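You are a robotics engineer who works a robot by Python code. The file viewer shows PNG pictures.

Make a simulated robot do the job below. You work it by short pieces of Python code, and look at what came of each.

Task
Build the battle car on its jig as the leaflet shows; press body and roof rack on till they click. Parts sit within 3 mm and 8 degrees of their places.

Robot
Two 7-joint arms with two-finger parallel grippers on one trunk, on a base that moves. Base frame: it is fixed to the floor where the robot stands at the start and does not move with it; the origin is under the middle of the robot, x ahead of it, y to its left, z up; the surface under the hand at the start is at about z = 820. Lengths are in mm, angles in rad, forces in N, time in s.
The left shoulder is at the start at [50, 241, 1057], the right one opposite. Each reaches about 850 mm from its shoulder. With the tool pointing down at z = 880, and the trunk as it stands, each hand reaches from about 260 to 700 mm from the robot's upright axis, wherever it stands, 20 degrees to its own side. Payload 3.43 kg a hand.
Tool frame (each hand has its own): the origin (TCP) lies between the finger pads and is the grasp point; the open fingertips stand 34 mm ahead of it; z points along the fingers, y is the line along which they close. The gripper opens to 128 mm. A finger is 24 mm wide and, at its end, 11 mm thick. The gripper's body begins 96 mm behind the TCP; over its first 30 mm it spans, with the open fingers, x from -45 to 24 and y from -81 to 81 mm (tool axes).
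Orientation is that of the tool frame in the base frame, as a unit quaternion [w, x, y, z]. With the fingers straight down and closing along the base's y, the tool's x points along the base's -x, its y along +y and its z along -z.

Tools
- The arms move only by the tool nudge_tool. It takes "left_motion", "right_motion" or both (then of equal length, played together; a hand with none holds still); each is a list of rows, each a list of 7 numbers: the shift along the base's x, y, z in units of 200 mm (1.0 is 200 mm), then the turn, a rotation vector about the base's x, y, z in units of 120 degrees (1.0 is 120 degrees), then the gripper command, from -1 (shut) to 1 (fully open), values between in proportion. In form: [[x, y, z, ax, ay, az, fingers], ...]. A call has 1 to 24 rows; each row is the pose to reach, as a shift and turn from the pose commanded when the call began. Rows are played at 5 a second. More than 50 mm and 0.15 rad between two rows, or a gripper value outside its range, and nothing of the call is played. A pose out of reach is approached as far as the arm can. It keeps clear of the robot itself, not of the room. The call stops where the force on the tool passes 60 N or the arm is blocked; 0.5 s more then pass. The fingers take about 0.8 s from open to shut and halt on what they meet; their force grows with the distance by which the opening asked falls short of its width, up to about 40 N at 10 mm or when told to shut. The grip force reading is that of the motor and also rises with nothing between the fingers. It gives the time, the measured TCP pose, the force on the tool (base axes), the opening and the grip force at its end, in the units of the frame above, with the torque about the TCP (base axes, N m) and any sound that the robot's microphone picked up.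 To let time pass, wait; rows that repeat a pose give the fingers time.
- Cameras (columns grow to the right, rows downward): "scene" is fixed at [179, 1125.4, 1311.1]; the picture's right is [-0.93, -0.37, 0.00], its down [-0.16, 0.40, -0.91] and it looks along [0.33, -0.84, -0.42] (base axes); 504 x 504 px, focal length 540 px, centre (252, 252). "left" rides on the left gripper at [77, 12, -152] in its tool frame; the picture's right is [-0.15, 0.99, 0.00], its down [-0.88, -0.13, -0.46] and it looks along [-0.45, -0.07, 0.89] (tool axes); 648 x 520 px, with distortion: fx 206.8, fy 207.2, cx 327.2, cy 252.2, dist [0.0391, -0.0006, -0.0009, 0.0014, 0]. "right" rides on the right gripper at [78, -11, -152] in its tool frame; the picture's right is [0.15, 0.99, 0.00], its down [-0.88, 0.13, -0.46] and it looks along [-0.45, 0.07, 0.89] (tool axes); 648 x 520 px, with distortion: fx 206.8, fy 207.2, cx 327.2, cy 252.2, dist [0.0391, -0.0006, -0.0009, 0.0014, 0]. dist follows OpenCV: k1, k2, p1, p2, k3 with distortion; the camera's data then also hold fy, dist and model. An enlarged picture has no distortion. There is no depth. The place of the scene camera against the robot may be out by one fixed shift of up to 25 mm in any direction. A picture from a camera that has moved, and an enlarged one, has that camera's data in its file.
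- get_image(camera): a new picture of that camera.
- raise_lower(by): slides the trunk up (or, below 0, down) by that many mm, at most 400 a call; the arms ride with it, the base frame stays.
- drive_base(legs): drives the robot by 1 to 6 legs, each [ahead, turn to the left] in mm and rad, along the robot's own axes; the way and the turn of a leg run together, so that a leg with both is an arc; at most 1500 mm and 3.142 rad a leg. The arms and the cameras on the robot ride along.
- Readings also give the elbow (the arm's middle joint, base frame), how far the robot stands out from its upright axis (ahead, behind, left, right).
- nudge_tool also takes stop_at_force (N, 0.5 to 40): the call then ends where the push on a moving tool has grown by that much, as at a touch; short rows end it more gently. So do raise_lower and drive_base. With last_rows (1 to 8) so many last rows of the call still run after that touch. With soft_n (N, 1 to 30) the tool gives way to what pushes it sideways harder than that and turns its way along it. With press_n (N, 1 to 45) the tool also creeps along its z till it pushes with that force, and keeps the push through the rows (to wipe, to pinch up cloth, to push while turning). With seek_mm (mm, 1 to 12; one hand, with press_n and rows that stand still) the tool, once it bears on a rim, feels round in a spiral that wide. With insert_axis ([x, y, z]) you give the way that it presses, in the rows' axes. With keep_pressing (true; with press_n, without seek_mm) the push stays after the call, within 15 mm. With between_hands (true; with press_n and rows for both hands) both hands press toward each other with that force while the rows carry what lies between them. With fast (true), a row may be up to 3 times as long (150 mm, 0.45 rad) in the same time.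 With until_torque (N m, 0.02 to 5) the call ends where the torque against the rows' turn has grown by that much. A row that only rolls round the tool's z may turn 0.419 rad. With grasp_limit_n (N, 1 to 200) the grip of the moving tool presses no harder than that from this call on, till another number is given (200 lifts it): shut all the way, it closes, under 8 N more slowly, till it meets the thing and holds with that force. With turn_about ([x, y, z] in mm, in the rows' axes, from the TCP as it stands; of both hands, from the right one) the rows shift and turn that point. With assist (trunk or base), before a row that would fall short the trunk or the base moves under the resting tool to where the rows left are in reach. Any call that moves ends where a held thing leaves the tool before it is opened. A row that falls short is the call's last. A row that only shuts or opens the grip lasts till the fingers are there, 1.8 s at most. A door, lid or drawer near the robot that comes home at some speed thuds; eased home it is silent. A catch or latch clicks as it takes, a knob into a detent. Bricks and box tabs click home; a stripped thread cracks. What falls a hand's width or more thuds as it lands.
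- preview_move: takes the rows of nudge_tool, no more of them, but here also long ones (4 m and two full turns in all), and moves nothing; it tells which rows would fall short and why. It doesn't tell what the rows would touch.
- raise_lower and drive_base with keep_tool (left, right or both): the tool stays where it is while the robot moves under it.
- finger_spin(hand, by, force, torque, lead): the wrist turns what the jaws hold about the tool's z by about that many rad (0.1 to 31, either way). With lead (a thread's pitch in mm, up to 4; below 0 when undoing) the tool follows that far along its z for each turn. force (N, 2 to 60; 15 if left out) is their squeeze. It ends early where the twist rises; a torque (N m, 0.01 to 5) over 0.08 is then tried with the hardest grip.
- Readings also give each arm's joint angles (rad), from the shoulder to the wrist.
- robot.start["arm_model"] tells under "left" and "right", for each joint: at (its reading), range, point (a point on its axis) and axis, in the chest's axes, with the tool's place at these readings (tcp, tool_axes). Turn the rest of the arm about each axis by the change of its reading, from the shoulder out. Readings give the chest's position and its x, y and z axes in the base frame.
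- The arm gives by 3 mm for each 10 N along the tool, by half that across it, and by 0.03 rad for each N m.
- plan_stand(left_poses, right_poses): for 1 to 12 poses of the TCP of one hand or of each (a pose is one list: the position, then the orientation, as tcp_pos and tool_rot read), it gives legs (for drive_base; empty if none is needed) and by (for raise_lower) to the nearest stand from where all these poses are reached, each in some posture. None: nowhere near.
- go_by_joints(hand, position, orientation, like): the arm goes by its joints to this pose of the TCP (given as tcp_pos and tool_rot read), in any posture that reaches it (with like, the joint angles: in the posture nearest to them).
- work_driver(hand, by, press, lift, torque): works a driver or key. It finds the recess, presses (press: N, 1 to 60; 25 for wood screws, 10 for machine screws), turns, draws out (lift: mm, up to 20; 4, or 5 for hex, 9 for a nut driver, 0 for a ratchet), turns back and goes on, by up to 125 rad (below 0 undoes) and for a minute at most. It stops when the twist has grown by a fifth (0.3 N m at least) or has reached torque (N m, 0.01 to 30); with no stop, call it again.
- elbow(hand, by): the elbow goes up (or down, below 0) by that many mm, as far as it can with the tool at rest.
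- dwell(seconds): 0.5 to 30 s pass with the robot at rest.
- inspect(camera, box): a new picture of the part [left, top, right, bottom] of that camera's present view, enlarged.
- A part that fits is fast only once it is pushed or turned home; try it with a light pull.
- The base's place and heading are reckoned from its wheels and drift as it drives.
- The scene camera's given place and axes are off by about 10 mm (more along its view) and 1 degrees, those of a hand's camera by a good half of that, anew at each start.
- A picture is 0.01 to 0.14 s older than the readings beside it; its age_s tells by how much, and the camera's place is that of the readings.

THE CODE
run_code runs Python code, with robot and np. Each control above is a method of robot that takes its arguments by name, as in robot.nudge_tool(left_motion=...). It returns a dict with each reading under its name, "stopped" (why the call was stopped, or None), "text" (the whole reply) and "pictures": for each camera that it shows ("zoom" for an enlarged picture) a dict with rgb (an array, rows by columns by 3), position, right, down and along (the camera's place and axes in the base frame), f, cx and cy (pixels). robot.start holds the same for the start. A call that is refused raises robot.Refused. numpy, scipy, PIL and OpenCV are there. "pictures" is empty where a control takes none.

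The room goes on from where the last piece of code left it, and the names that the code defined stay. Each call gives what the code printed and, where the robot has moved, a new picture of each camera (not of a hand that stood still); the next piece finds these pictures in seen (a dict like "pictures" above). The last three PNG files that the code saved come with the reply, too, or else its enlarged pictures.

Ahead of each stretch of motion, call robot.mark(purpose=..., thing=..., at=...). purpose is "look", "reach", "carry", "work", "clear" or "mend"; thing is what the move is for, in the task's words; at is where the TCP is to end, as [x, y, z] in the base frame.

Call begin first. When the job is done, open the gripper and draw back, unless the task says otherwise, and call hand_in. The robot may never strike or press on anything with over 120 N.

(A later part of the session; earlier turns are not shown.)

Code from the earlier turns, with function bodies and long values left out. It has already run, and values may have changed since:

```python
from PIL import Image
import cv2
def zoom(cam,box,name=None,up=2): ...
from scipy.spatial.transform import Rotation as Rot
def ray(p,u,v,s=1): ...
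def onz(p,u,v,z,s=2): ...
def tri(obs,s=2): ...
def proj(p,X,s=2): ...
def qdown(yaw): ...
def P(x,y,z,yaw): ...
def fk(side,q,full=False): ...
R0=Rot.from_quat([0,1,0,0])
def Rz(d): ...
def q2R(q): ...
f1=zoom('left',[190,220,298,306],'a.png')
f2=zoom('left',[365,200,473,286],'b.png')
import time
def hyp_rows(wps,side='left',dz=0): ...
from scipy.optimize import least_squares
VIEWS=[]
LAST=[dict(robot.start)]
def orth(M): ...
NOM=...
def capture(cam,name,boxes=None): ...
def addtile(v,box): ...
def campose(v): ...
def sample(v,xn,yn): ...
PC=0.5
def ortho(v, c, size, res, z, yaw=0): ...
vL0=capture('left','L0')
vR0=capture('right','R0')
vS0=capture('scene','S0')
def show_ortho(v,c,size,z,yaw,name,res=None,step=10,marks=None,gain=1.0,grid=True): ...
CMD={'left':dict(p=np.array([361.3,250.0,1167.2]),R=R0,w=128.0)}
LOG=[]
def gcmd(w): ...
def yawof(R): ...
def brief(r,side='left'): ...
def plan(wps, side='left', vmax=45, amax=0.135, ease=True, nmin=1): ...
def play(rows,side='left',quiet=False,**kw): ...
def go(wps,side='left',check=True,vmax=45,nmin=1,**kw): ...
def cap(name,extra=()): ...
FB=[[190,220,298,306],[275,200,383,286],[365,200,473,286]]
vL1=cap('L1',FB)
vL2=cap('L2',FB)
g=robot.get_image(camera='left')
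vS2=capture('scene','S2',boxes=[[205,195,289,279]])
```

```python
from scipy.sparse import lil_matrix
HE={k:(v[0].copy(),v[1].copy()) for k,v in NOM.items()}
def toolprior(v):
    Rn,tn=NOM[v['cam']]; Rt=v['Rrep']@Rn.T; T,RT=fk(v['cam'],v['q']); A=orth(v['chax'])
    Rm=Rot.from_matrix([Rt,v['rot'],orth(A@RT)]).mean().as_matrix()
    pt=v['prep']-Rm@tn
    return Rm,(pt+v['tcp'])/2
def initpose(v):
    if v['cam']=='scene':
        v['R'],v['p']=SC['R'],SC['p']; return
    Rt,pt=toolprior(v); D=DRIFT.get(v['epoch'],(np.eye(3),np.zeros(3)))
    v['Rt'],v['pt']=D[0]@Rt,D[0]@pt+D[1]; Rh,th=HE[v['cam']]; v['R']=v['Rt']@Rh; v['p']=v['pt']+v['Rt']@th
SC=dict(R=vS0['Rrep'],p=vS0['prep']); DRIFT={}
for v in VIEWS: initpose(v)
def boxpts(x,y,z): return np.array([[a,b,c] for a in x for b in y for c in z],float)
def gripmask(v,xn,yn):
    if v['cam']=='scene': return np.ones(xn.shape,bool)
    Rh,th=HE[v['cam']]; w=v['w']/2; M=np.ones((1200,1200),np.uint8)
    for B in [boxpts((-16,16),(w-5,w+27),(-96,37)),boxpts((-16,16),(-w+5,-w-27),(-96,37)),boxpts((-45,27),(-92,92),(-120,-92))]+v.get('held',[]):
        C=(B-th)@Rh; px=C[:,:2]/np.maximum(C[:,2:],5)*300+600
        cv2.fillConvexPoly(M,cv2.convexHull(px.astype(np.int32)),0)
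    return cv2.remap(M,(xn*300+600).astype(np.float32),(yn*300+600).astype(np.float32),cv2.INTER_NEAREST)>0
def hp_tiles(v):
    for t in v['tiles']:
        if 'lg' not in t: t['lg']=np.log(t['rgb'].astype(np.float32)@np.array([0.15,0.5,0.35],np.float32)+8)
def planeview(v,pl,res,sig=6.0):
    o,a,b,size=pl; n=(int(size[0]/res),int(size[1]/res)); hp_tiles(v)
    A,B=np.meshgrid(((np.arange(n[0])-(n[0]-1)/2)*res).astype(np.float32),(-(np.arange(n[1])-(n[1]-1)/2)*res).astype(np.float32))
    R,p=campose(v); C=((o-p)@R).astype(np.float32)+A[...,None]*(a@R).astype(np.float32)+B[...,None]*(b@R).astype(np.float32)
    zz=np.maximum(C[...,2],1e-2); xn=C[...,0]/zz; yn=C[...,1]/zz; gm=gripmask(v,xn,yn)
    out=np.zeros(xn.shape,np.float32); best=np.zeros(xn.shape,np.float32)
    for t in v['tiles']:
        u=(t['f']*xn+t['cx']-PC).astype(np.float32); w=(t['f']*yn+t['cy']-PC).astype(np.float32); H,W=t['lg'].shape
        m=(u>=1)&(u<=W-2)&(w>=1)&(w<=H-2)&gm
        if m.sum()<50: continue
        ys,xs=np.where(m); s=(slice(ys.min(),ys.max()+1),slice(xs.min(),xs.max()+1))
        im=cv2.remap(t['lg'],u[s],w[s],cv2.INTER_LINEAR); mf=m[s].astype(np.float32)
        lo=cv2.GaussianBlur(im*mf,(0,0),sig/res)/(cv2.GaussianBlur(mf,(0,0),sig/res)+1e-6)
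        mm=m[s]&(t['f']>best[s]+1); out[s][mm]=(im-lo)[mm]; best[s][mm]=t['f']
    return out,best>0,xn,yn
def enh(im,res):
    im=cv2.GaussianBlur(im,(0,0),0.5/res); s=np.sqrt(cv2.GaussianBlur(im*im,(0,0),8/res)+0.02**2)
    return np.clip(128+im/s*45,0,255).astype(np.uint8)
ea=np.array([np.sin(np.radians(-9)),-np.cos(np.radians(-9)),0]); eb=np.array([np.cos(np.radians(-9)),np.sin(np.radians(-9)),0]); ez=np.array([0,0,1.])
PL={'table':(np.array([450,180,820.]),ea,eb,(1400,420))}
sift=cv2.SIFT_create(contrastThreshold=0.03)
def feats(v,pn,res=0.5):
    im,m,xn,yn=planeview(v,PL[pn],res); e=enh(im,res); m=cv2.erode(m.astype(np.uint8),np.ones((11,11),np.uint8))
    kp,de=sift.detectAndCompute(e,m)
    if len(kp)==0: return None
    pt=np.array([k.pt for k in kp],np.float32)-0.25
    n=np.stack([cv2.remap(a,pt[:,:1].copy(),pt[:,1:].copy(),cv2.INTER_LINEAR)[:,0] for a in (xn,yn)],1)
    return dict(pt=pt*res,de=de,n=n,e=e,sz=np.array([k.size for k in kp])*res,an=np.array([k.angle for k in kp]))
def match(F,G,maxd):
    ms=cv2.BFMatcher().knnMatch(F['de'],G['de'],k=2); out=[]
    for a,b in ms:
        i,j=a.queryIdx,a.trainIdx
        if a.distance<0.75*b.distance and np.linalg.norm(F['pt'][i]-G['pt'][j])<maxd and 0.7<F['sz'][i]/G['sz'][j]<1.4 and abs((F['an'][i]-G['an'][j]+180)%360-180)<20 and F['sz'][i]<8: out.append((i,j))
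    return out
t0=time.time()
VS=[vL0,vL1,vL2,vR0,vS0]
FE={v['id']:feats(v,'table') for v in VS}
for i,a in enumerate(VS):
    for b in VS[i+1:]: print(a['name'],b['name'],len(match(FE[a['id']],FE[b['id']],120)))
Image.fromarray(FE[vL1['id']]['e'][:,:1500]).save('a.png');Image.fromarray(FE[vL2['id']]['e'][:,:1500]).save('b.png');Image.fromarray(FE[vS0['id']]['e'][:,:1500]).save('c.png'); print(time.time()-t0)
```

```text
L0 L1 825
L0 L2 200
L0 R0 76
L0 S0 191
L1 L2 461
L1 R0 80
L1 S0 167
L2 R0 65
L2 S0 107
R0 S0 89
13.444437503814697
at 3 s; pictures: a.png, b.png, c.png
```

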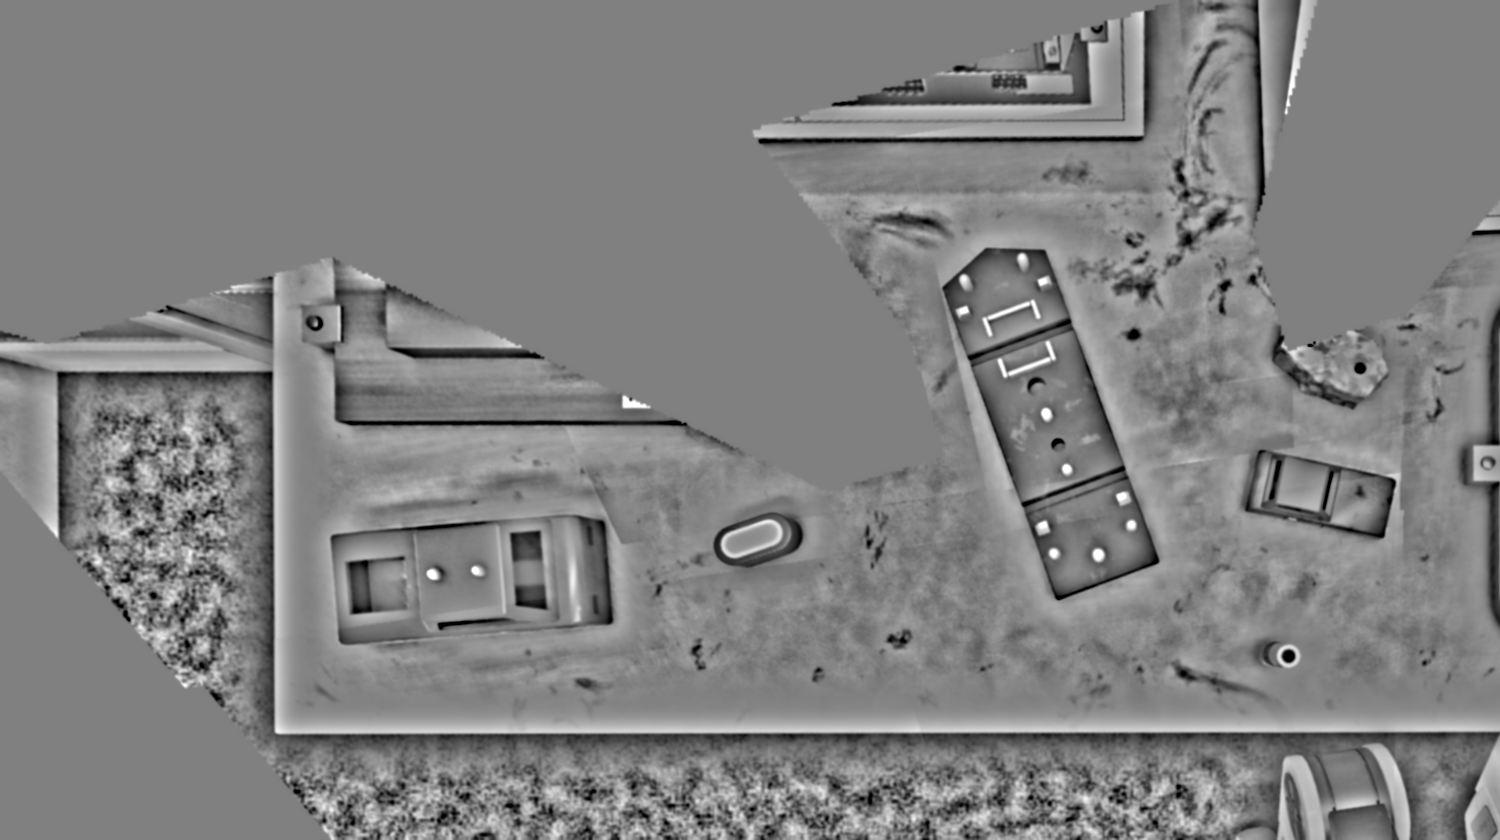

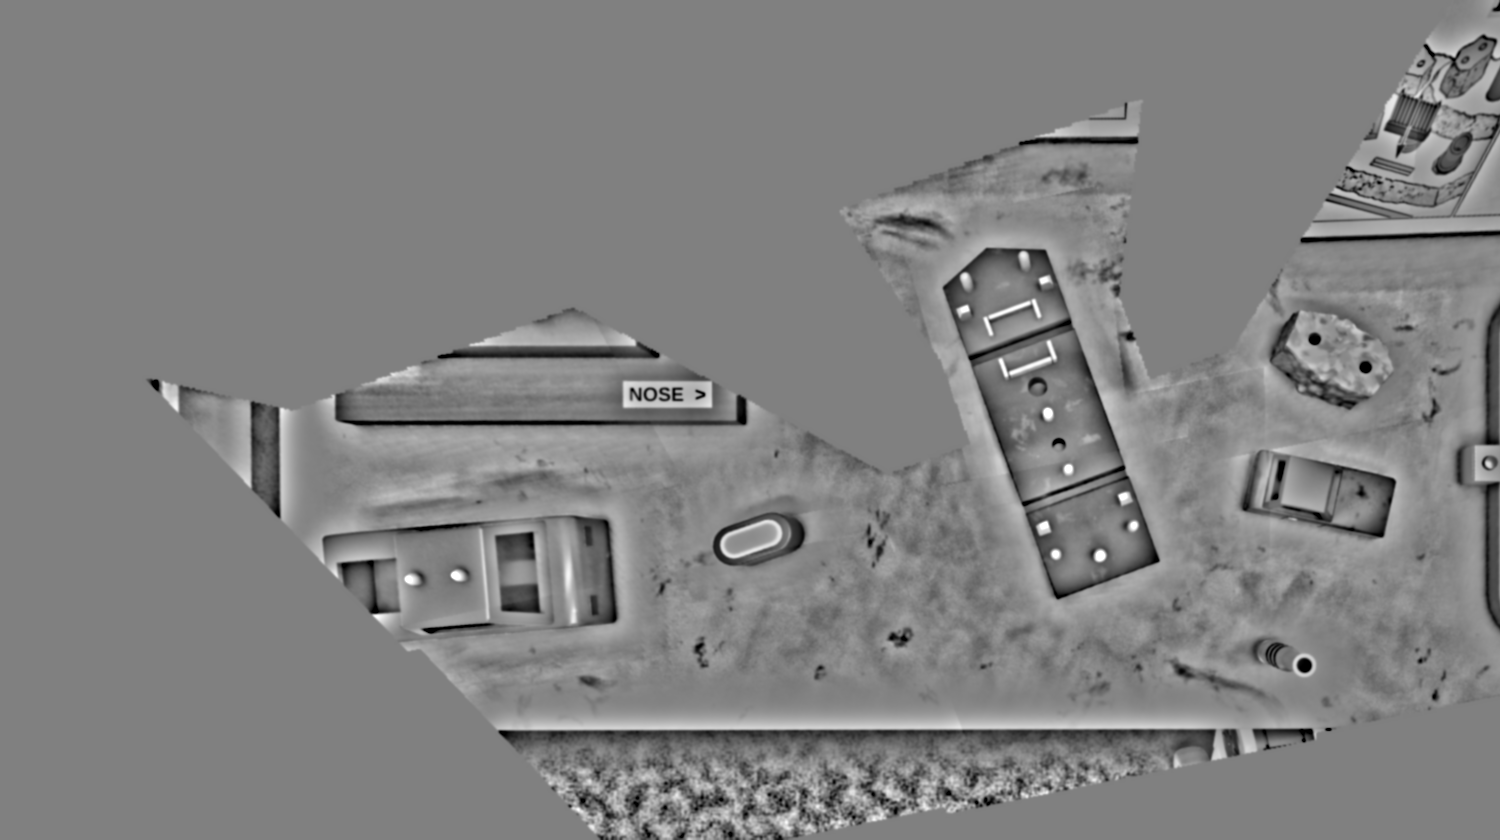

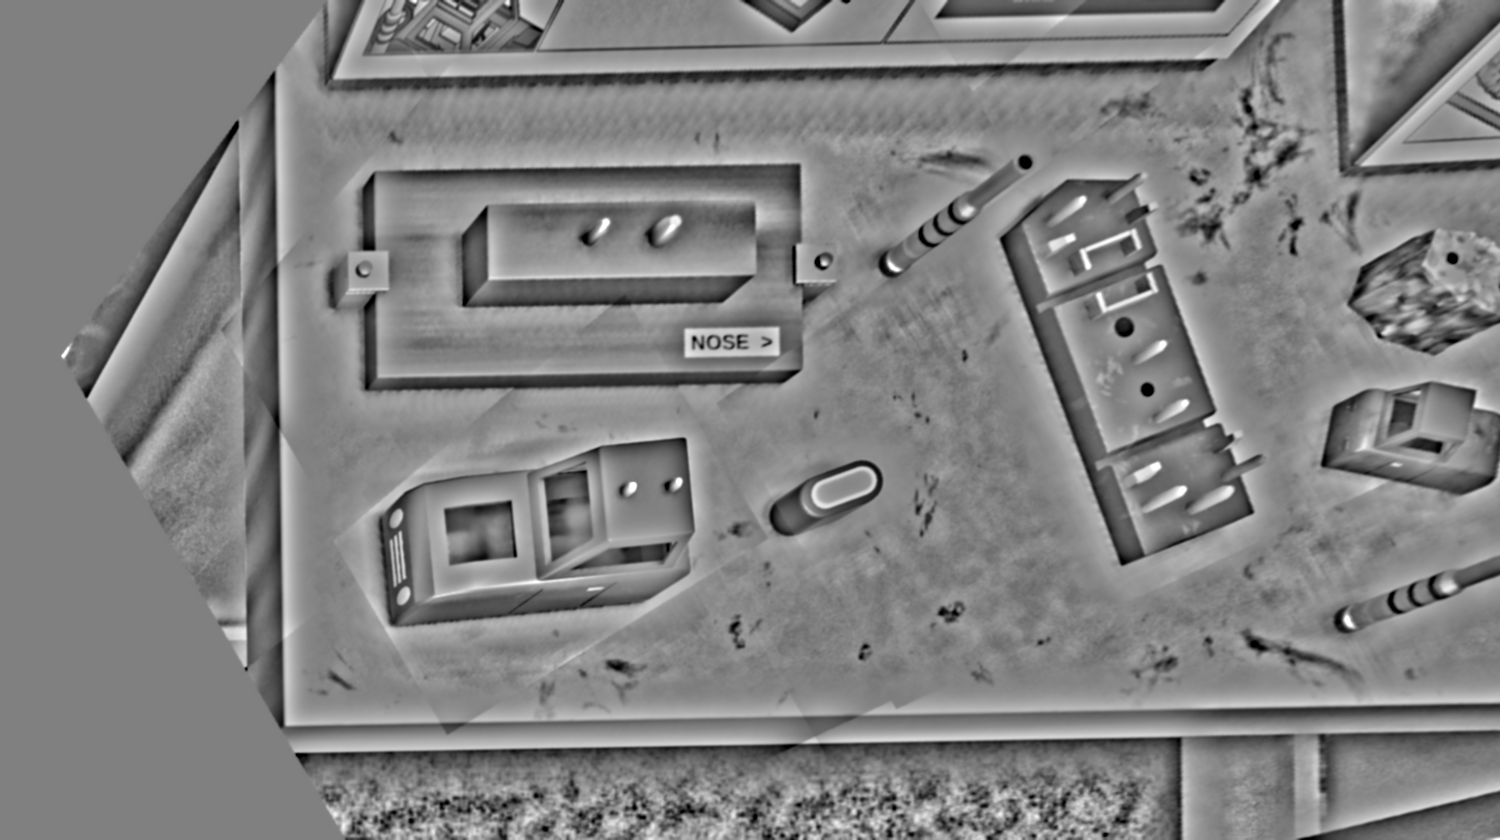

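```python
PAIRS={}
def dirs(n,R): 
    d=np.c_[n,np.ones(len(n))]@R.T; return d/np.linalg.norm(d,axis=1,keepdims=True)
def hit(n,R,p,z):
    d=dirs(n,R); return p+d*((z-p[2])/d[:,2])[:,None]
ZT=[820.0]
def ontable(X):
    d=X-np.array([450,180,820.]); a=d@ea; b=d@eb
    return (a>-555)&(a<600)&(b>-148)&(b<np.where(a<-20,135,80))|((a>360)&(a<700)&(b>-148)&(b<200))
def addpair(a,b,maxd=60,thr=0.6):
    F,G=FE[a['id']],FE[b['id']]
    if F is None or G is None or len(F['de'])<5 or len(G['de'])<5: return 0
    m=np.array(match(F,G,maxd))
    if len(m)<12: return 0
    na,nb=F['n'][m[:,0]],G['n'][m[:,1]]; k=ontable(hit(na,a['R'],a['p'],ZT[0])); m=m[k];na=na[k];nb=nb[k]
    if len(m)<12: return 0
    H,inl=cv2.findHomography(F['pt'][m[:,0]],G['pt'][m[:,1]],cv2.RANSAC,thr,maxIters=5000)
    if H is None: return 0
    inl=inl[:,0]>0
    if inl.sum()<12: return 0
    idx=np.where(inl)[0]
    if len(idx)>200: idx=np.random.default_rng(0).choice(idx,200,replace=False)
    PAIRS[(a['id'],b['id'])]=(na[idx].astype(float),nb[idx].astype(float)); return int(inl.sum())
for i,a in enumerate(VS):
    for b in VS[i+1:]: print(a['name'],b['name'],addpair(a,b,120 if b['cam']=='scene' else 25))
def nrm(t,u,v,s=1): return np.array([((u+0.5)/s-t['cx'])/t['f'],((v+0.5)/s-t['cy'])/t['f']])
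FING=[(128.2,-1,1,nrm(f1,815,192,2)),(128.2,-1,-1,nrm(f1,893,437,2)),(128.2,1,1,nrm(f2,296,221,2)),(128.2,1,-1,nrm(f2,298,485,2)),
      (80.1,-1,1,nrm(vL2['tiles'][7],40,199)),(80.1,-1,-1,nrm(vL2['tiles'][7],74,323)),(80.1,1,1,nrm(vL2['tiles'][7],532,131))]
def rv(x): return Rot.from_rotvec(x).as_matrix()
def BA(verbose=True,fw=0.4):
    ids=sorted({i for k in PAIRS for i in k}); hv=[i for i in ids if VIEWS[i]['cam']!='scene']
    eps=sorted({VIEWS[i]['epoch'] for i in hv}-{0}); pri={i:toolprior(VIEWS[i]) for i in hv}
    o_v=21;o_e=o_v+6*len(hv); N=o_e+6*len(eps); AX=np.array([55,160,900.])
    def unpack(x):
        he={'left':(rv(x[0:3]/1000)@NOM['left'][0],NOM['left'][1]+x[3:6]),'right':(rv(x[6:9]/1000)@NOM['right'][0],NOM['right'][1]+x[9:12])}
        sc=(rv(x[12:15]/1000)@vS0['Rrep'],vS0['prep']+x[15:18]); dr={0:(np.eye(3),np.zeros(3))}
        for k,e in enumerate(eps):
            y=x[o_e+6*k:o_e+6*k+6]; Rd=rv(y[:3]/1000); dr[e]=(Rd,AX-Rd@AX+y[3:])
        cams={i:sc for i in ids}; tools={}
        for k,i in enumerate(hv):
            y=x[o_v+6*k:o_v+6*k+6]; v=VIEWS[i]; D=dr[v['epoch']]
            Rt=D[0]@rv(y[:3]/1000)@pri[i][0]; pt=D[0]@(pri[i][1]+y[3:])+D[1]; tools[i]=(Rt,pt)
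            cams[i]=(Rt@he[v['cam']][0],pt+Rt@he[v['cam']][1])
        return he,sc,dr,cams,tools
    def res(x,parts=False):
        he,sc,dr,cams,tools=unpack(x); zt=820+x[18]; out=[];pr={}
        for (i,j),(na,nb) in PAIRS.items():
            d=(hit(na,*cams[i],zt)-hit(nb,*cams[j],zt))[:,:2]; pr[(i,j)]=d; e=d/0.3
            q=(e**2).sum(1,keepdims=True)+1e-9; out.append((e*np.sqrt(np.log1p(q/2)*2/q)).ravel()*0.6)
        Rh,th=he['left']; fr=[]
        for w,sy,sx,n in FING:
            C=(np.array([sx*(11.3+x[19]),sy*(w/2+x[20]),34])-th)@Rh; fr+=list((C[:2]/C[2]-n)*C[2])
        out+=[np.array(fr)/fw,x[0:3]/12,x[3:6]/5,x[6:9]/12,x[9:12]/5,x[12:15]/25,x[15:18]/25,[x[18]/10,x[19]/1,x[20]/0.5]]
        out.append((x[o_v:o_e].reshape(-1,6)/np.array([1.3,1.3,1.3,.45,.45,.45])).ravel())
        out.append((x[o_e:].reshape(-1,6)/np.array([0.5,0.5,60,40,40,0.4])).ravel())
        if parts: return pr,np.array(fr)
        return np.concatenate(out)
    x0=np.zeros(N)
    if 'g' in XS: x0[:21]=XS['g']
    for k,i in enumerate(hv): x0[o_v+6*k:o_v+6*k+6]=XS.get(('v',i),0)
    for k,e in enumerate(eps):
        if e in DRIFT:
            Rd,td=DRIFT[e]; x0[o_e+6*k:o_e+6*k+6]=np.r_[Rot.from_matrix(Rd).as_rotvec()*1000,td-AX+Rd@AX]
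    s=least_squares(res,x0,method='lm' ,max_nfev=30*N); x=s.x; XS['g']=x[:21].copy()
    for k,i in enumerate(hv): XS[('v',i)]=x[o_v+6*k:o_v+6*k+6].copy()
    he,sc,dr,cams,tools=unpack(x); HE.update(he); SC['R'],SC['p']=sc; DRIFT.update(dr); ZT[0]=820+x[18]
    for v in VIEWS:
        if v['id'] in tools: v['R'],v['p']=cams[v['id']]; v['Rt'],v['pt']=tools[v['id']]
        elif v['cam']=='scene' or 'reg' not in v: initpose(v)
    if verbose:
        sd=np.sqrt(np.diag(np.linalg.inv(s.jac.T@s.jac)))
        print('left HE',x[:6],'sd',sd[:6]);print('right HE',x[6:12]);print('scene',x[12:18],'sd',sd[12:18]);print('zt',ZT[0],sd[18],'pad',x[19:21])
        for i in hv: print(VIEWS[i]['name'],XS[('v',i)])
        for k,e in enumerate(eps): print('epoch',e,x[o_e+6*k:o_e+6*k+6])
        pr,fr=res(x,True); print('fing',fr)
        print({(VIEWS[i]['name'],VIEWS[j]['name']):(len(d),round(float(np.median(np.linalg.norm(d,axis=1))),2)) for (i,j),d in pr.items()})
XS={}
BA()
FE={v['id']:feats(v,'table') for v in VS}; PAIRS.clear()
for i,a in enumerate(VS):
    for b in VS[i+1:]: addpair(a,b,2.0,0.7)
BA()
```

```text
L0 L1 195
L0 L2 75
L0 R0 54
L0 S0 141
L1 L2 131
L1 R0 52
L1 S0 133
L2 R0 30
L2 S0 45
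R0 S0 55
left HE [ 1.64  1.41 -5.38  3.19  3.44 -4.82] sd [0.89 1.12 2.28 0.61 0.32 1.32]
right HE [-5.96  2.96 10.68 -1.71  2.59 -5.03]
scene [ -1.52   7.62 -13.56   9.28  -0.14 -26.27] sd [0.35 0.28 2.36 2.03 1.95 1.43]
zt 817.7920374217202 1.627443058276628 pad [0.26 0.12]
L0 [-0.28 -1.54  0.35  0.47  0.32  0.28]
R0 [ 0.04  0.08 -0.14  0.01  0.02  0.04]
L1 [ 0.01  0.37 -0.31 -0.14 -0.45 -0.29]
L2 [-0.01  1.23 -0.06 -0.35  0.11 -0.02]
fing [-0.16  0.13 -0.14  0.16  0.05 -0.16  0.11  0.05  0.31 -0.09  0.02 -0.18 -0.22  0.14]
{('L0', 'L1'): (195, 0.15), ('L0', 'L2'): (75, 0.2), ('L0', 'R0'): (54, 0.24), ('L0', 'S0'): (141, 0.15), ('L1', 'L2'): (131, 0.44), ('L1', 'R0'): (52, 0.18), ('L1', 'S0'): (133, 0.15), ('L2', 'R0'): (30, 7.67), ('L2', 'S0'): (45, 0.19), ('R0', 'S0'): (55, 0.12)}
left HE [-1.06  5.32 -4.07  2.41  3.   -5.22] sd [1.74 1.93 2.47 0.71 0.43 1.4 ]
right HE [-0.  0.  0.  0. -0. -0.]
scene [ 0.  0.  0.  0. -0. -0.] sd [25. 25. 25. 25. 25. 25.]
zt 819.0587875775861 1.7023385939374396 pad [0.23 0.13]
L0 [ 0.04 -3.1   0.42  0.6   0.06  0.13]
L1 [ 0.61 -1.12 -0.54 -0.35 -0.53 -0.04]
L2 [-1.08  4.23 -0.39 -0.24  0.47 -0.08]
fing [-0.15  0.26 -0.15  0.27 -0.   -0.3   0.11 -0.14  0.32 -0.01  0.03 -0.13 -0.24  0.05]
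{('L0', 'L1'): (200, 0.17), ('L0', 'L2'): (78, 0.31), ('L1', 'L2'): (140, 0.43)}
at 3 s; pictures: none, as the robot has not moved
```

```python
def feats(v,pn='table',res=0.5):
    pl=(np.array([450,180,ZT[0]]),ea,eb,(1400,420))
    im,m,xn,yn=planeview(v,pl,res)
    rgb,_=sample(v,xn[::2,::2],yn[::2,::2]); c=cv2.GaussianBlur(rgb.astype(np.float32),(0,0),1.5)+1
    rg=c[...,0]/c[...,1];gb=c[...,1]/c[...,2]
    cm=((rg>1.02)&(rg<1.28)&(gb>1.1)&(gb<1.45)&(c[...,1]>60)).astype(np.uint8)
    cm=cv2.morphologyEx(cm,cv2.MORPH_CLOSE,np.ones((5,5),np.uint8)); cm=cv2.resize(cm,m.shape[::-1],interpolation=cv2.INTER_NEAREST)
    edge=cv2.dilate((np.abs(im)>0.35).astype(np.uint8),np.ones((5,5),np.uint8))
    e=enh(im,res); m=cv2.erode((m&(cm>0)&(edge==0)).astype(np.uint8),np.ones((17,17),np.uint8))
    kp,de=sift.detectAndCompute(e,m)
    if len(kp)==0: return None
    pt=np.array([k.pt for k in kp],np.float32)-0.25
    n=np.stack([cv2.remap(a,pt[:,:1].copy(),pt[:,1:].copy(),cv2.INTER_LINEAR)[:,0] for a in (xn,yn)],1)
    return dict(pt=pt*res,de=de,n=n,e=e,m=m,sz=np.array([k.size for k in kp])*res,an=np.array([k.angle for k in kp]))
def addpair(a,b,maxd=60,thr=0.6):
    F,G=FE[a['id']],FE[b['id']]
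    if F is None or G is None or len(F['de'])<5 or len(G['de'])<5: return 0
    F['pt']=hit(F['n'],a['R'],a['p'],ZT[0])[:,:2].astype(np.float32); G['pt']=hit(G['n'],b['R'],b['p'],ZT[0])[:,:2].astype(np.float32)
    m=np.array(match(F,G,maxd))
    if len(m)<12: return 0
    na,nb=F['n'][m[:,0]],G['n'][m[:,1]]; k=ontable(hit(na,a['R'],a['p'],ZT[0])); m=m[k];na=na[k];nb=nb[k]
    if len(m)<12: return 0
    H,inl=cv2.findHomography(F['pt'][m[:,0]],G['pt'][m[:,1]],cv2.RANSAC,thr,maxIters=5000)
    if H is None: return 0
    idx=np.where(inl[:,0]>0)[0]; n=len(idx)
    if n<12: return 0
    if n>150: idx=np.random.default_rng(0).choice(idx,150,replace=False)
    PAIRS[(a['id'],b['id'])]=(na[idx].astype(float),nb[idx].astype(float)); return n
XS['g'][6:18]=[-5.96,2.96,10.68,-1.71,2.59,-5.03,-1.52,7.62,-13.56,9.28,-0.14,-26.27]; ZT[0]=817.8
SC['R']=rv(XS['g'][12:15]/1000)@vS0['Rrep'];SC['p']=vS0['prep']+XS['g'][15:18]
HE['right']=(rv(XS['g'][6:9]/1000)@NOM['right'][0],NOM['right'][1]+XS['g'][9:12]); initpose(vS0);initpose(vR0)
FE={v['id']:feats(v) for v in VS}; PAIRS.clear()
for i,a in enumerate(VS):
    for b in VS[i+1:]: addpair(a,b,5.0,0.6)
BA()
```

```text
left HE [ 1.59  1.35 -5.59  3.2   3.41 -4.82] sd [0.82 1.09 2.28 0.61 0.32 1.32]
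right HE [-5.88  3.38 10.46 -1.97  2.43 -5.08]
scene [ -1.47   7.76 -13.33   9.09   0.29 -26.17] sd [0.27 0.24 2.33 2.01 1.93 1.41]
zt 817.550697676404 1.6238312331569014 pad [0.26 0.12]
L0 [-0.24 -1.68  0.53  0.39  0.28  0.33]
R0 [ 0.04  0.09 -0.13  0.02  0.02  0.04]
L1 [-0.26  0.41 -0.31 -0.11 -0.32 -0.39]
L2 [ 0.18  1.32 -0.19 -0.3   0.02  0.04]
fing [-0.16  0.11 -0.15  0.15  0.06 -0.15  0.11  0.06  0.31 -0.1   0.02 -0.19 -0.21  0.15]
{('L0', 'L1'): (150, 0.15), ('L0', 'L2'): (77, 0.17), ('L0', 'R0'): (59, 0.25), ('L0', 'S0'): (131, 0.17), ('L1', 'L2'): (103, 0.15), ('L1', 'R0'): (49, 0.17), ('L1', 'S0'): (150, 0.17), ('L2', 'R0'): (29, 0.16), ('L2', 'S0'): (36, 0.14), ('R0', 'S0'): (50, 0.14)}
at 3 s; pictures: none, as the robot has not moved
```

```python
addtile(vL2,[268,125,376,211]); 
zt=ZT[0]
o1=show_ortho(vL2,(472,354),(100,190),zt+10,11,'a.png',gain=1.5)
o2=show_ortho(vS0,(472,354),(100,190),zt+10,11,'b.png',gain=1.5)
Image.fromarray(np.hstack([o1['im'],o2['im']])).save('a.png')
o3=show_ortho(vL0,(550,590),(240,120),zt+24,-9,None)
o4=show_ortho(vS0,(550,590),(240,120),zt+24,-9,None)
Image.fromarray(np.vstack([o3['im'],o4['im']])).save('b.png')
```

```text
at 3 s; pictures: a.png, b.png
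```

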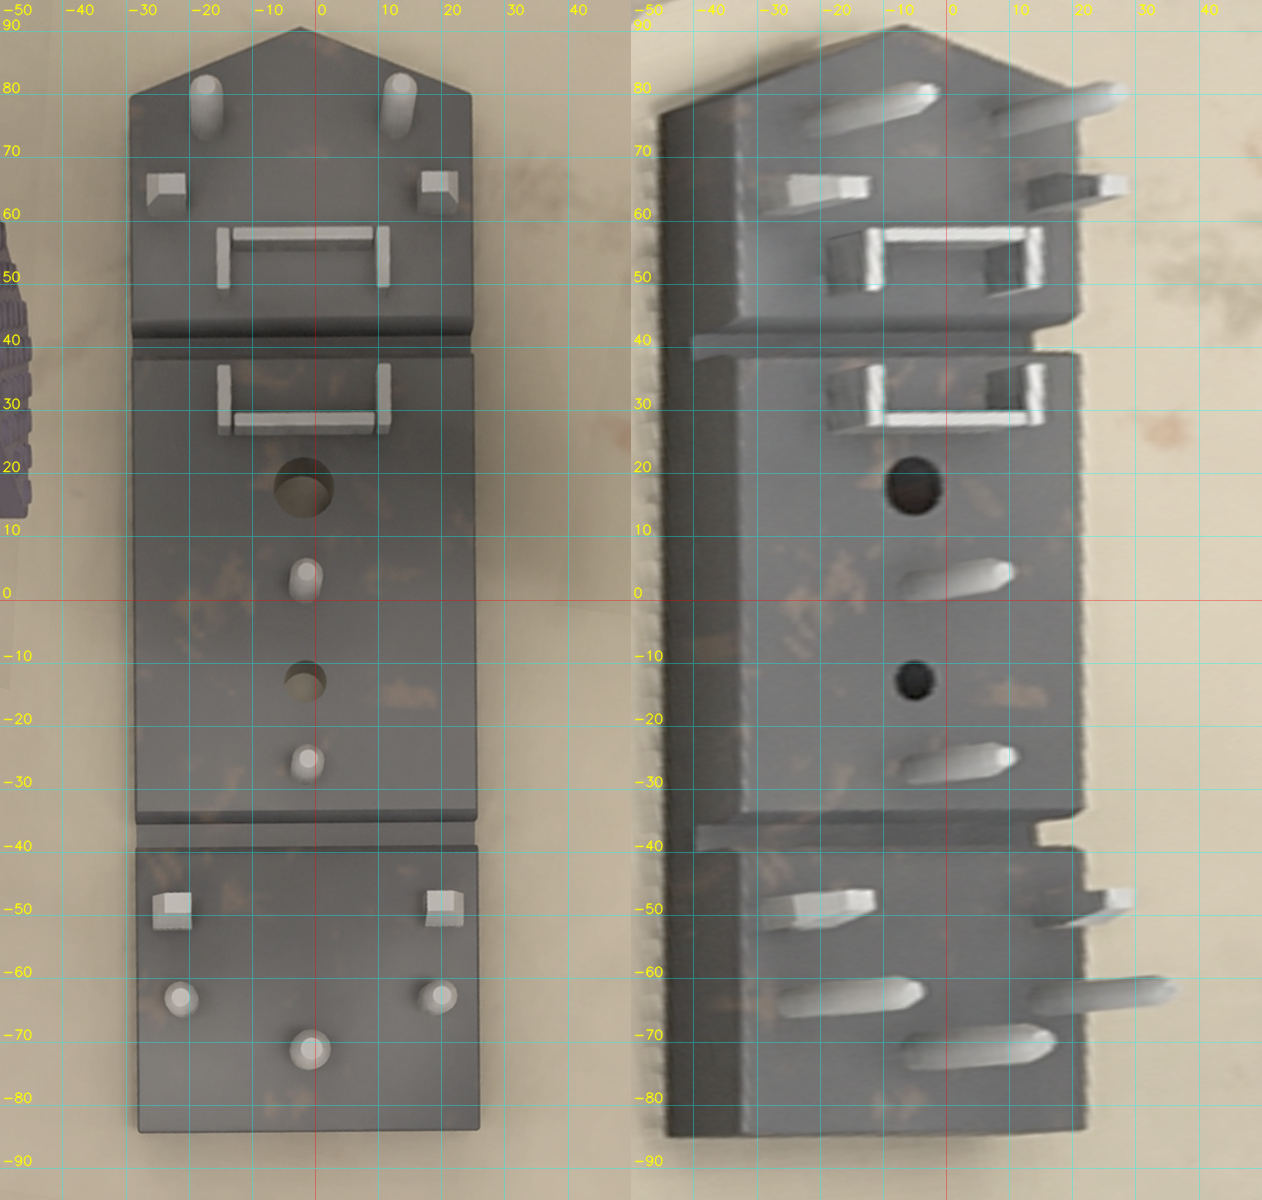

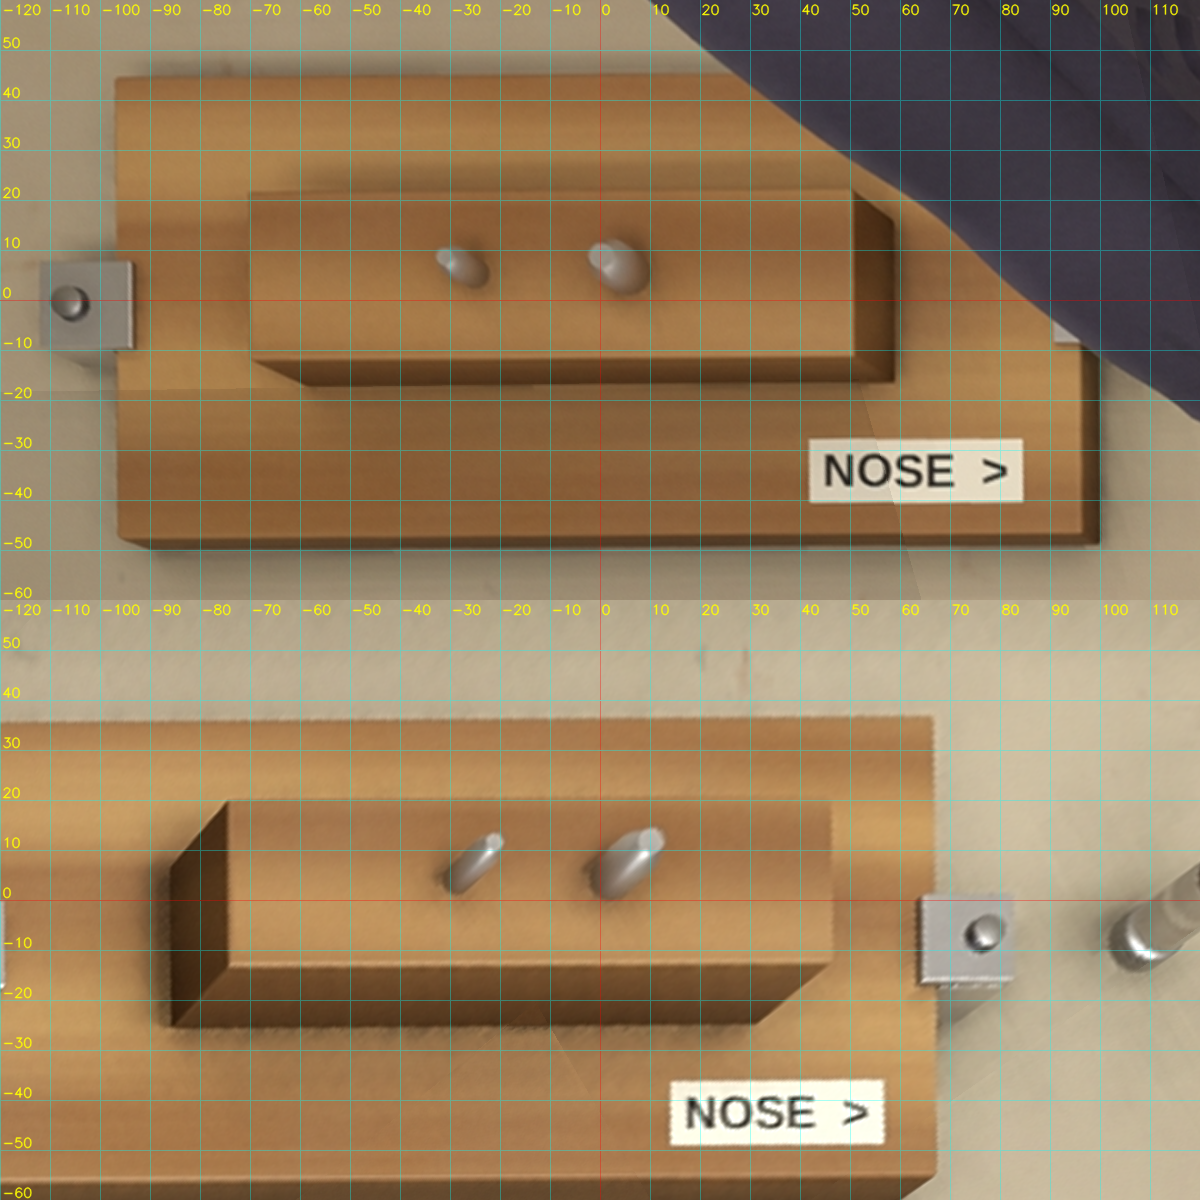

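```python
def tri2(obs):
    A=np.zeros((3,3));b=np.zeros(3);L=[]
    for o,u,w in obs:
        n,_=o['tonorm'](u,w); R,p=campose(o['v']); d=R@np.r_[n,1]; d/=np.linalg.norm(d); M=np.eye(3)-np.outer(d,d);A+=M;b+=M@p;L.append((p,M))
    X=np.linalg.solve(A,b); return X,max(np.linalg.norm(M@(X-p)) for p,M in L)
W1=o1['im'].shape[1]
chp=dict(big=((303.5,487.5),(913.5,486)),small=((305.5,681),(915,680)),tip=((300,27),(903,25)),rl=((138,1133),(744,1134)),rr=((480,1130),(1087,1130)),
 ramL=((205.5,85),(928,93)),ramR=((401.5,83),(1119,92)),cabF=((306.5,570),(1005,571)),cabR=((308.5,758),(1008,756)),stL=((181,997),(914,992)),stR=((442,995),(1168,991)),spare=((312,1048),(1044,1042)),
 frFL=((217,228),(868,229)),frRR=((391,426),(1044,426)),clipFL=((172,183),(853,187)),clipRR=((440,900),(1118,899)))
CX={}
for k,(a,b) in chp.items():
    CX[k],e=tri2([(o1,*a),(o2,b[0]-W1,b[1])]); print(k,CX[k],round(e,2))
cc=(CX['big']+CX['small'])/2; d=CX['tip']-(CX['rl']+CX['rr'])/2; cyaw=np.degrees(np.arctan2(d[1],d[0])); print(cc,cyaw)
for k in CX: print(k,Rz(-cyaw).apply(CX[k]-cc))
jp=dict(bFL=((248,192),(228,801)),bNL=((250,360),(230,965)),bNR=((854,356),(833,962)),bFR=((852,189),(832,797)),big=((601,256),(652,840)),small=((445,257),(494,842)),pNL=((117,539),None),pNR=((1081,534),(936,1175)),lab1=((809,439),(670,1081)),lab2=((1023,501),(884,1143)))
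JX={}
for k,(a,b) in jp.items():
    if b: JX[k],e=tri2([(o3,*a),(o4,b[0],b[1]-600)]); print(k,JX[k],round(e,2))
print('tool now',vL2['pt'],yawof(Rot.from_matrix(vL2['Rt'])),vL2['Rt'][:,2].round(4).tolist())
```

```text
big [489.87 359.24 825.59] 0.06
small [459.65 353.04 825.55] 0.07
tip [562.13 373.84 825.01] 0.06
rl [383.72 365.53 825.31] 0.06
rr [394.69 312.02 825.29] 0.14
ramL [543.73 385.45 835.64] 0.04
ramR [549.77 356.   835.49] 0.04
cabF [474.32 356.1  833.65] 0.02
cabR [445.91 350.27 833.73] 0.1
stL [405.65 362.41 836.54] 0.01
stR [413.52 323.29 836.28] 0.05
spare [401.83 341.29 836.63] 0.03
frFL [525.87 380.26 829.34] 0.03
frRR [500.47 347.47 829.55] 0.07
clipFL [529.95 388.16 832.  ] 0.01
clipRR [428.38 325.92 831.91] 0.04
[474.76 356.14 825.57] 11.463226629385899
big [15.43  0.03  0.02]
small [-15.43  -0.03  -0.02]
tip [89.14 -0.02 -0.56]
rl [-87.36  27.29  -0.26]
rr [-87.24 -27.33  -0.28]
ramL [73.41 15.02 10.06]
ramR [ 73.48 -15.04   9.92]
cabF [-0.44  0.04  8.08]
cabR [-29.44  -0.03   8.15]
stL [-66.48  19.88  10.97]
stR [-66.55 -20.03  10.71]
spare [-74.43  -0.06  11.06]
frFL [54.88 13.48  3.76]
frRR [ 23.47 -13.61   3.98]
clipFL [60.45 20.41  6.43]
clipRR [-51.46 -20.4    6.34]
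bFL [583.4  657.79 839.26] 0.22
bNL [550.31 662.79 839.35] 0.08
bNR [532.1  542.82 839.24] 0.02
bFR [565.05 537.84 839.33] 0.16
big [555.4  584.65 847.1 ] 0.04
small [560.11 615.28 846.9 ] 0.01
pNR [495.84 510.3  825.18] 0.15
lab1 [523.53 562.36 825.77] 0.05
lab2 [503.91 520.67 825.83] 0.08
tool now [473.37 351.23 926.99] 10.96577172224355 [0.0027, -0.0025, -1.0]
at 3 s; pictures: none, as the robot has not moved
```

```python
def c_(): return CMD['left']['p'].copy()
d=np.array([474.76,356.14,853.4])-vL2['pt']
robot.mark(purpose='reach',thing='chassis',at=[474.8,356.1,853.4])
r=go([(c_()+d*[1,1,0.6],0.5,76),(c_()+d,0.5,72)],vmax=30)
def register(v,refs=None,maxd=40):
    initpose(v); FE[v['id']]=feats(v)
    return [addpair(a,v,maxd) for a in (refs or [vL0,vL1,vR0,vS0])]
vL3=cap('L3',[[275,200,383,286]]); print(register(vL3,[vL1,vL2,vS0],6)); BA()
print('tool now',vL3['pt'],yawof(Rot.from_matrix(vL3['Rt'])),vL3['Rt'][:,2].round(4).tolist())
Image.fromarray(vL3['tiles'][-1]['rgb']).resize((1296,1040),Image.LANCZOS).save('a.png')
zoom('scene',[210,245,294,329],'b.png');
```

```text
t 4.1 stop: None | tcp [476.4, 353.4, 854.7] yaw 11.48 zax [0.0, 0.0, -1.0] F [0.4, 1.7, 3.4] T [0.15, 0.06, 0.01] w 72.2 gf 0.4
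   q [-0.801, 2.309, 0.55, 1.651, 2.065, -1.182, 0.66] elbow [212.7, 464.2, 1191.9] base [-4.0, 2.2, -0.001] chest [-0.2, 0.6, 1056.4]
   * left joints allow a turn about the tool's z of : [3.665, -2.443]
   cmd [473.39 355.91 851.41] yaw 11.50
[65, 69, 47]
left HE [ 1.83  0.85 -5.04  3.26  3.5  -4.71] sd [0.72 0.97 2.2  0.6  0.3  1.32]
right HE [-5.92  3.27 11.08 -1.9   3.15 -4.99]
scene [ -1.36   7.75 -13.9    9.91  -0.96 -26.13] sd [0.25 0.23 2.24 1.9  1.52 1.39]
zt 818.1927229726585 1.4797631007808045 pad [0.26 0.1 ]
L0 [-0.01 -1.55  0.46  0.45  0.27  0.19]
R0 [ 0.03  0.08 -0.15  0.02  0.03  0.04]
L1 [-0.17  0.68 -0.35 -0.06 -0.47 -0.27]
L2 [ 0.25  1.62 -0.22 -0.25 -0.19  0.33]
L3 [-0.3  -0.75  0.02 -0.16  0.36 -0.29]
fing [-0.16  0.14 -0.14  0.17  0.06 -0.18  0.12  0.03  0.3  -0.08  0.02 -0.18 -0.23  0.13]
{('L0', 'L1'): (150, 0.15), ('L0', 'L2'): (77, 0.16), ('L0', 'R0'): (59, 0.25), ('L0', 'S0'): (131, 0.17), ('L1', 'L2'): (103, 0.15), ('L1', 'R0'): (49, 0.17), ('L1', 'S0'): (150, 0.17), ('L2', 'R0'): (29, 0.15), ('L2', 'S0'): (36, 0.14), ('R0', 'S0'): (50, 0.15), ('L1', 'L3'): (65, 0.15), ('L2', 'L3'): (69, 0.16), ('S0', 'L3'): (47, 0.19)}
tool now [476.15 354.6  854.91] 11.527980874759256 [0.0008, 0.0003, -1.0]
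at 4 s; pictures: scene, left, a.png, b.png
```

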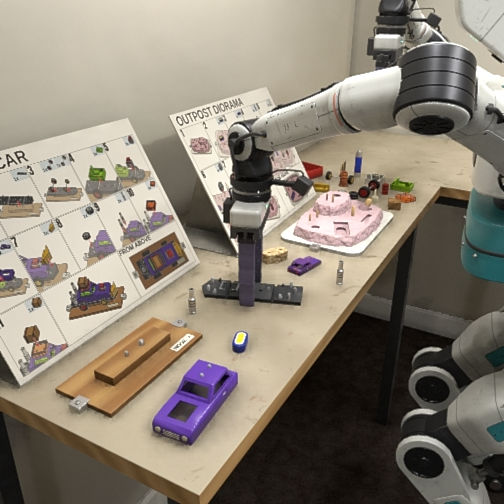

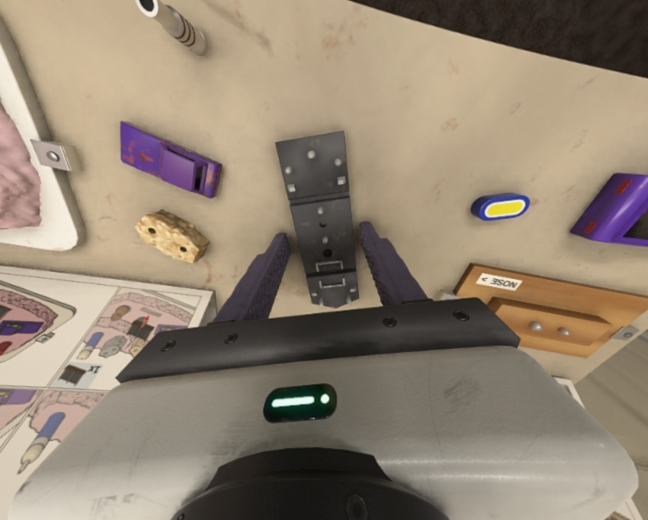

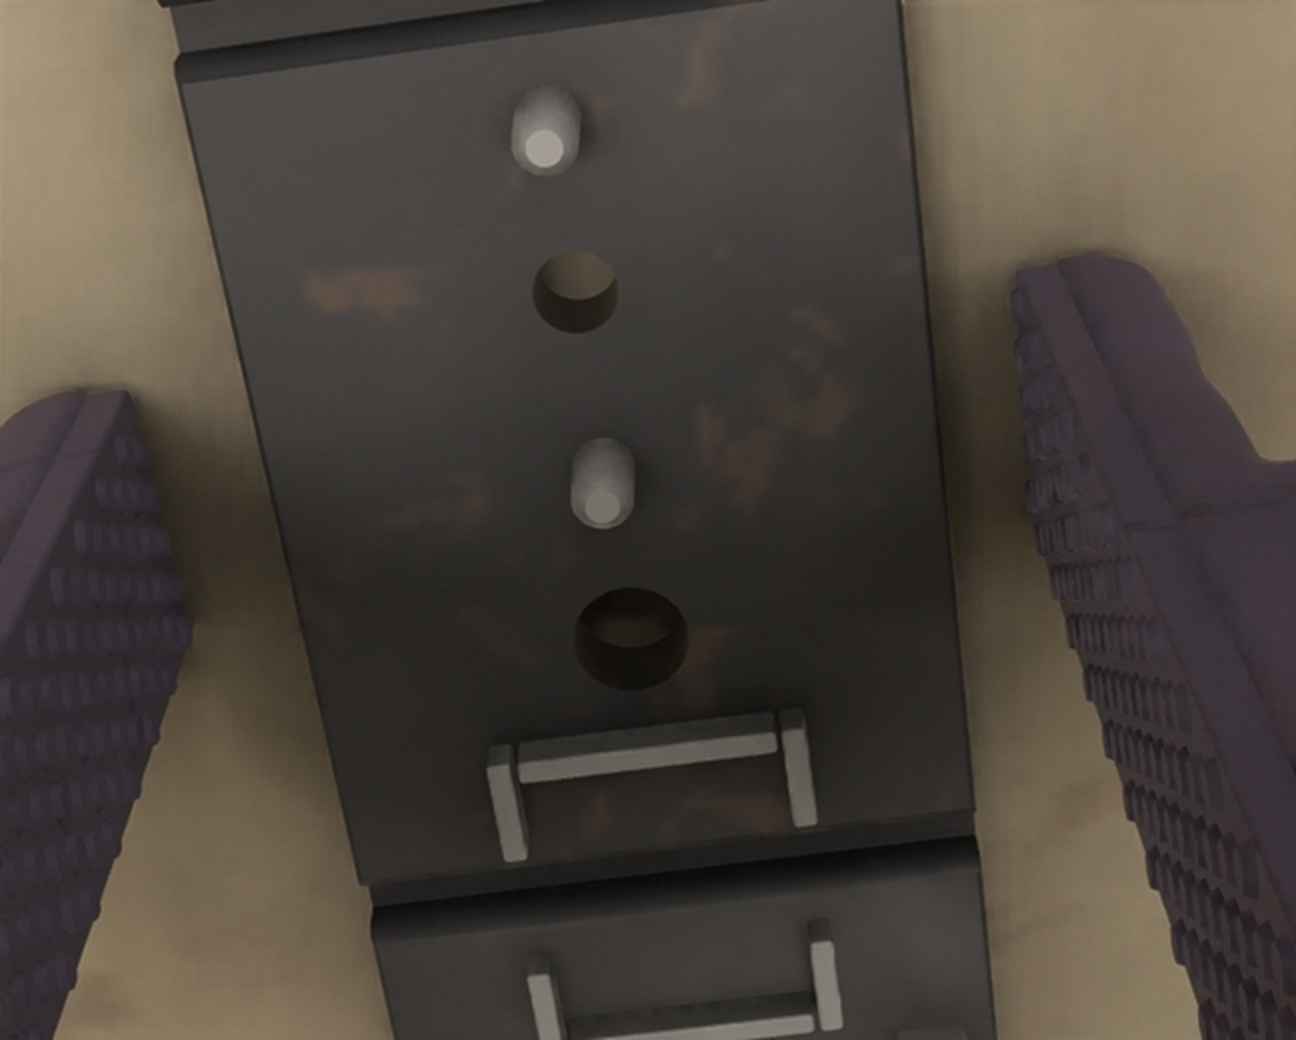

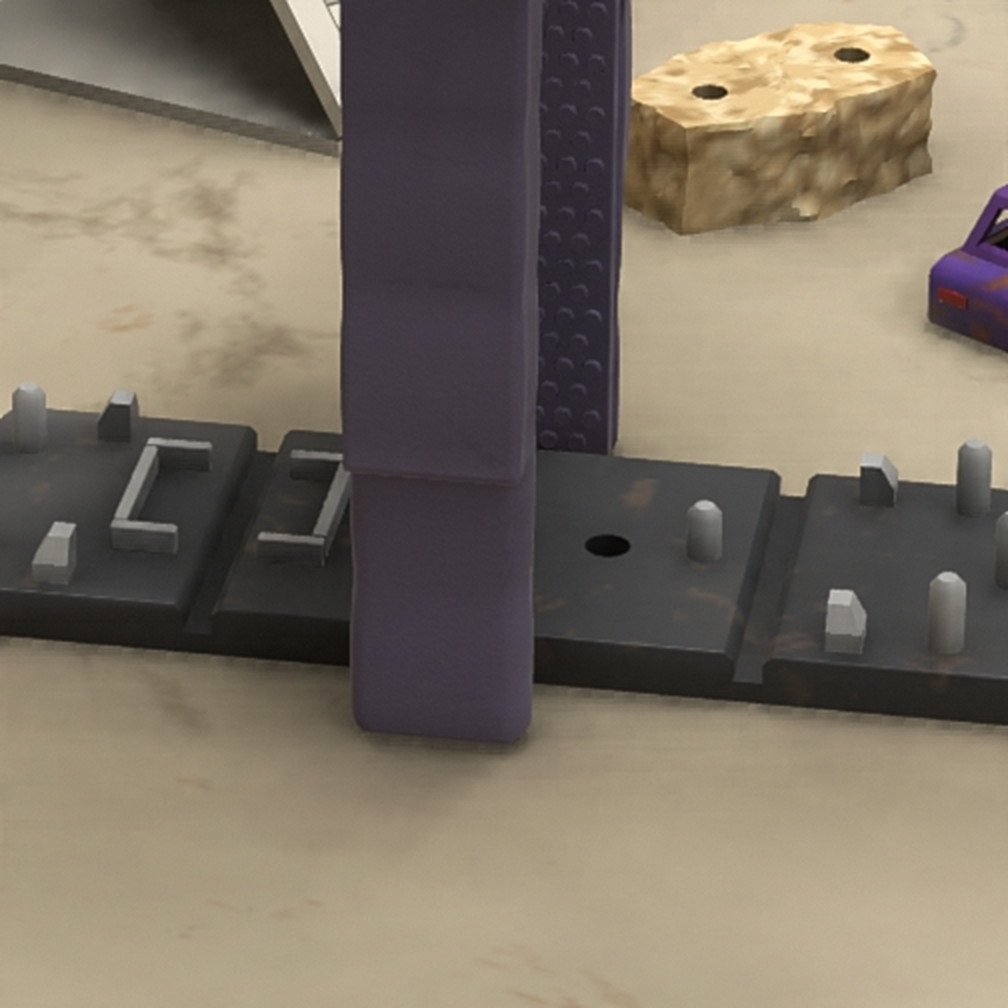

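```python
def grip(w,dz=0,limit=None,dxy=(0,0)):
    kw={} if limit is None else dict(grasp_limit_n=limit)
    rows=[[dxy[0]/200,dxy[1]/200,dz/200,0,0,0,gcmd(w)]]
    if dz or any(dxy): rows=rows*2
    return play(rows,**kw)
robot.mark(purpose='reach',thing='chassis',at=[475,356,856])
r=grip(0,2.5,30)
```

```text
t 5.0 stop: None | tcp [475.2, 353.2, 855.5] yaw 11.48 zax [-0.0018, -0.0022, -1.0] F [-0.5, 0.6, 0.2] T [0.0, -0.02, 0.0] w 54.4 gf 13.2
   q [-0.796, 2.307, 0.55, 1.655, 2.066, -1.185, 0.661] elbow [214.4, 462.6, 1195.4] base [-4.0, 2.2, -0.001] chest [0.0, 0.7, 1056.3]
   * left joints allow a turn about the tool's z of : [3.665, -2.443]
   cmd [473.39 355.91 853.91] yaw 11.50
at 5 s; pictures: scene, left
```

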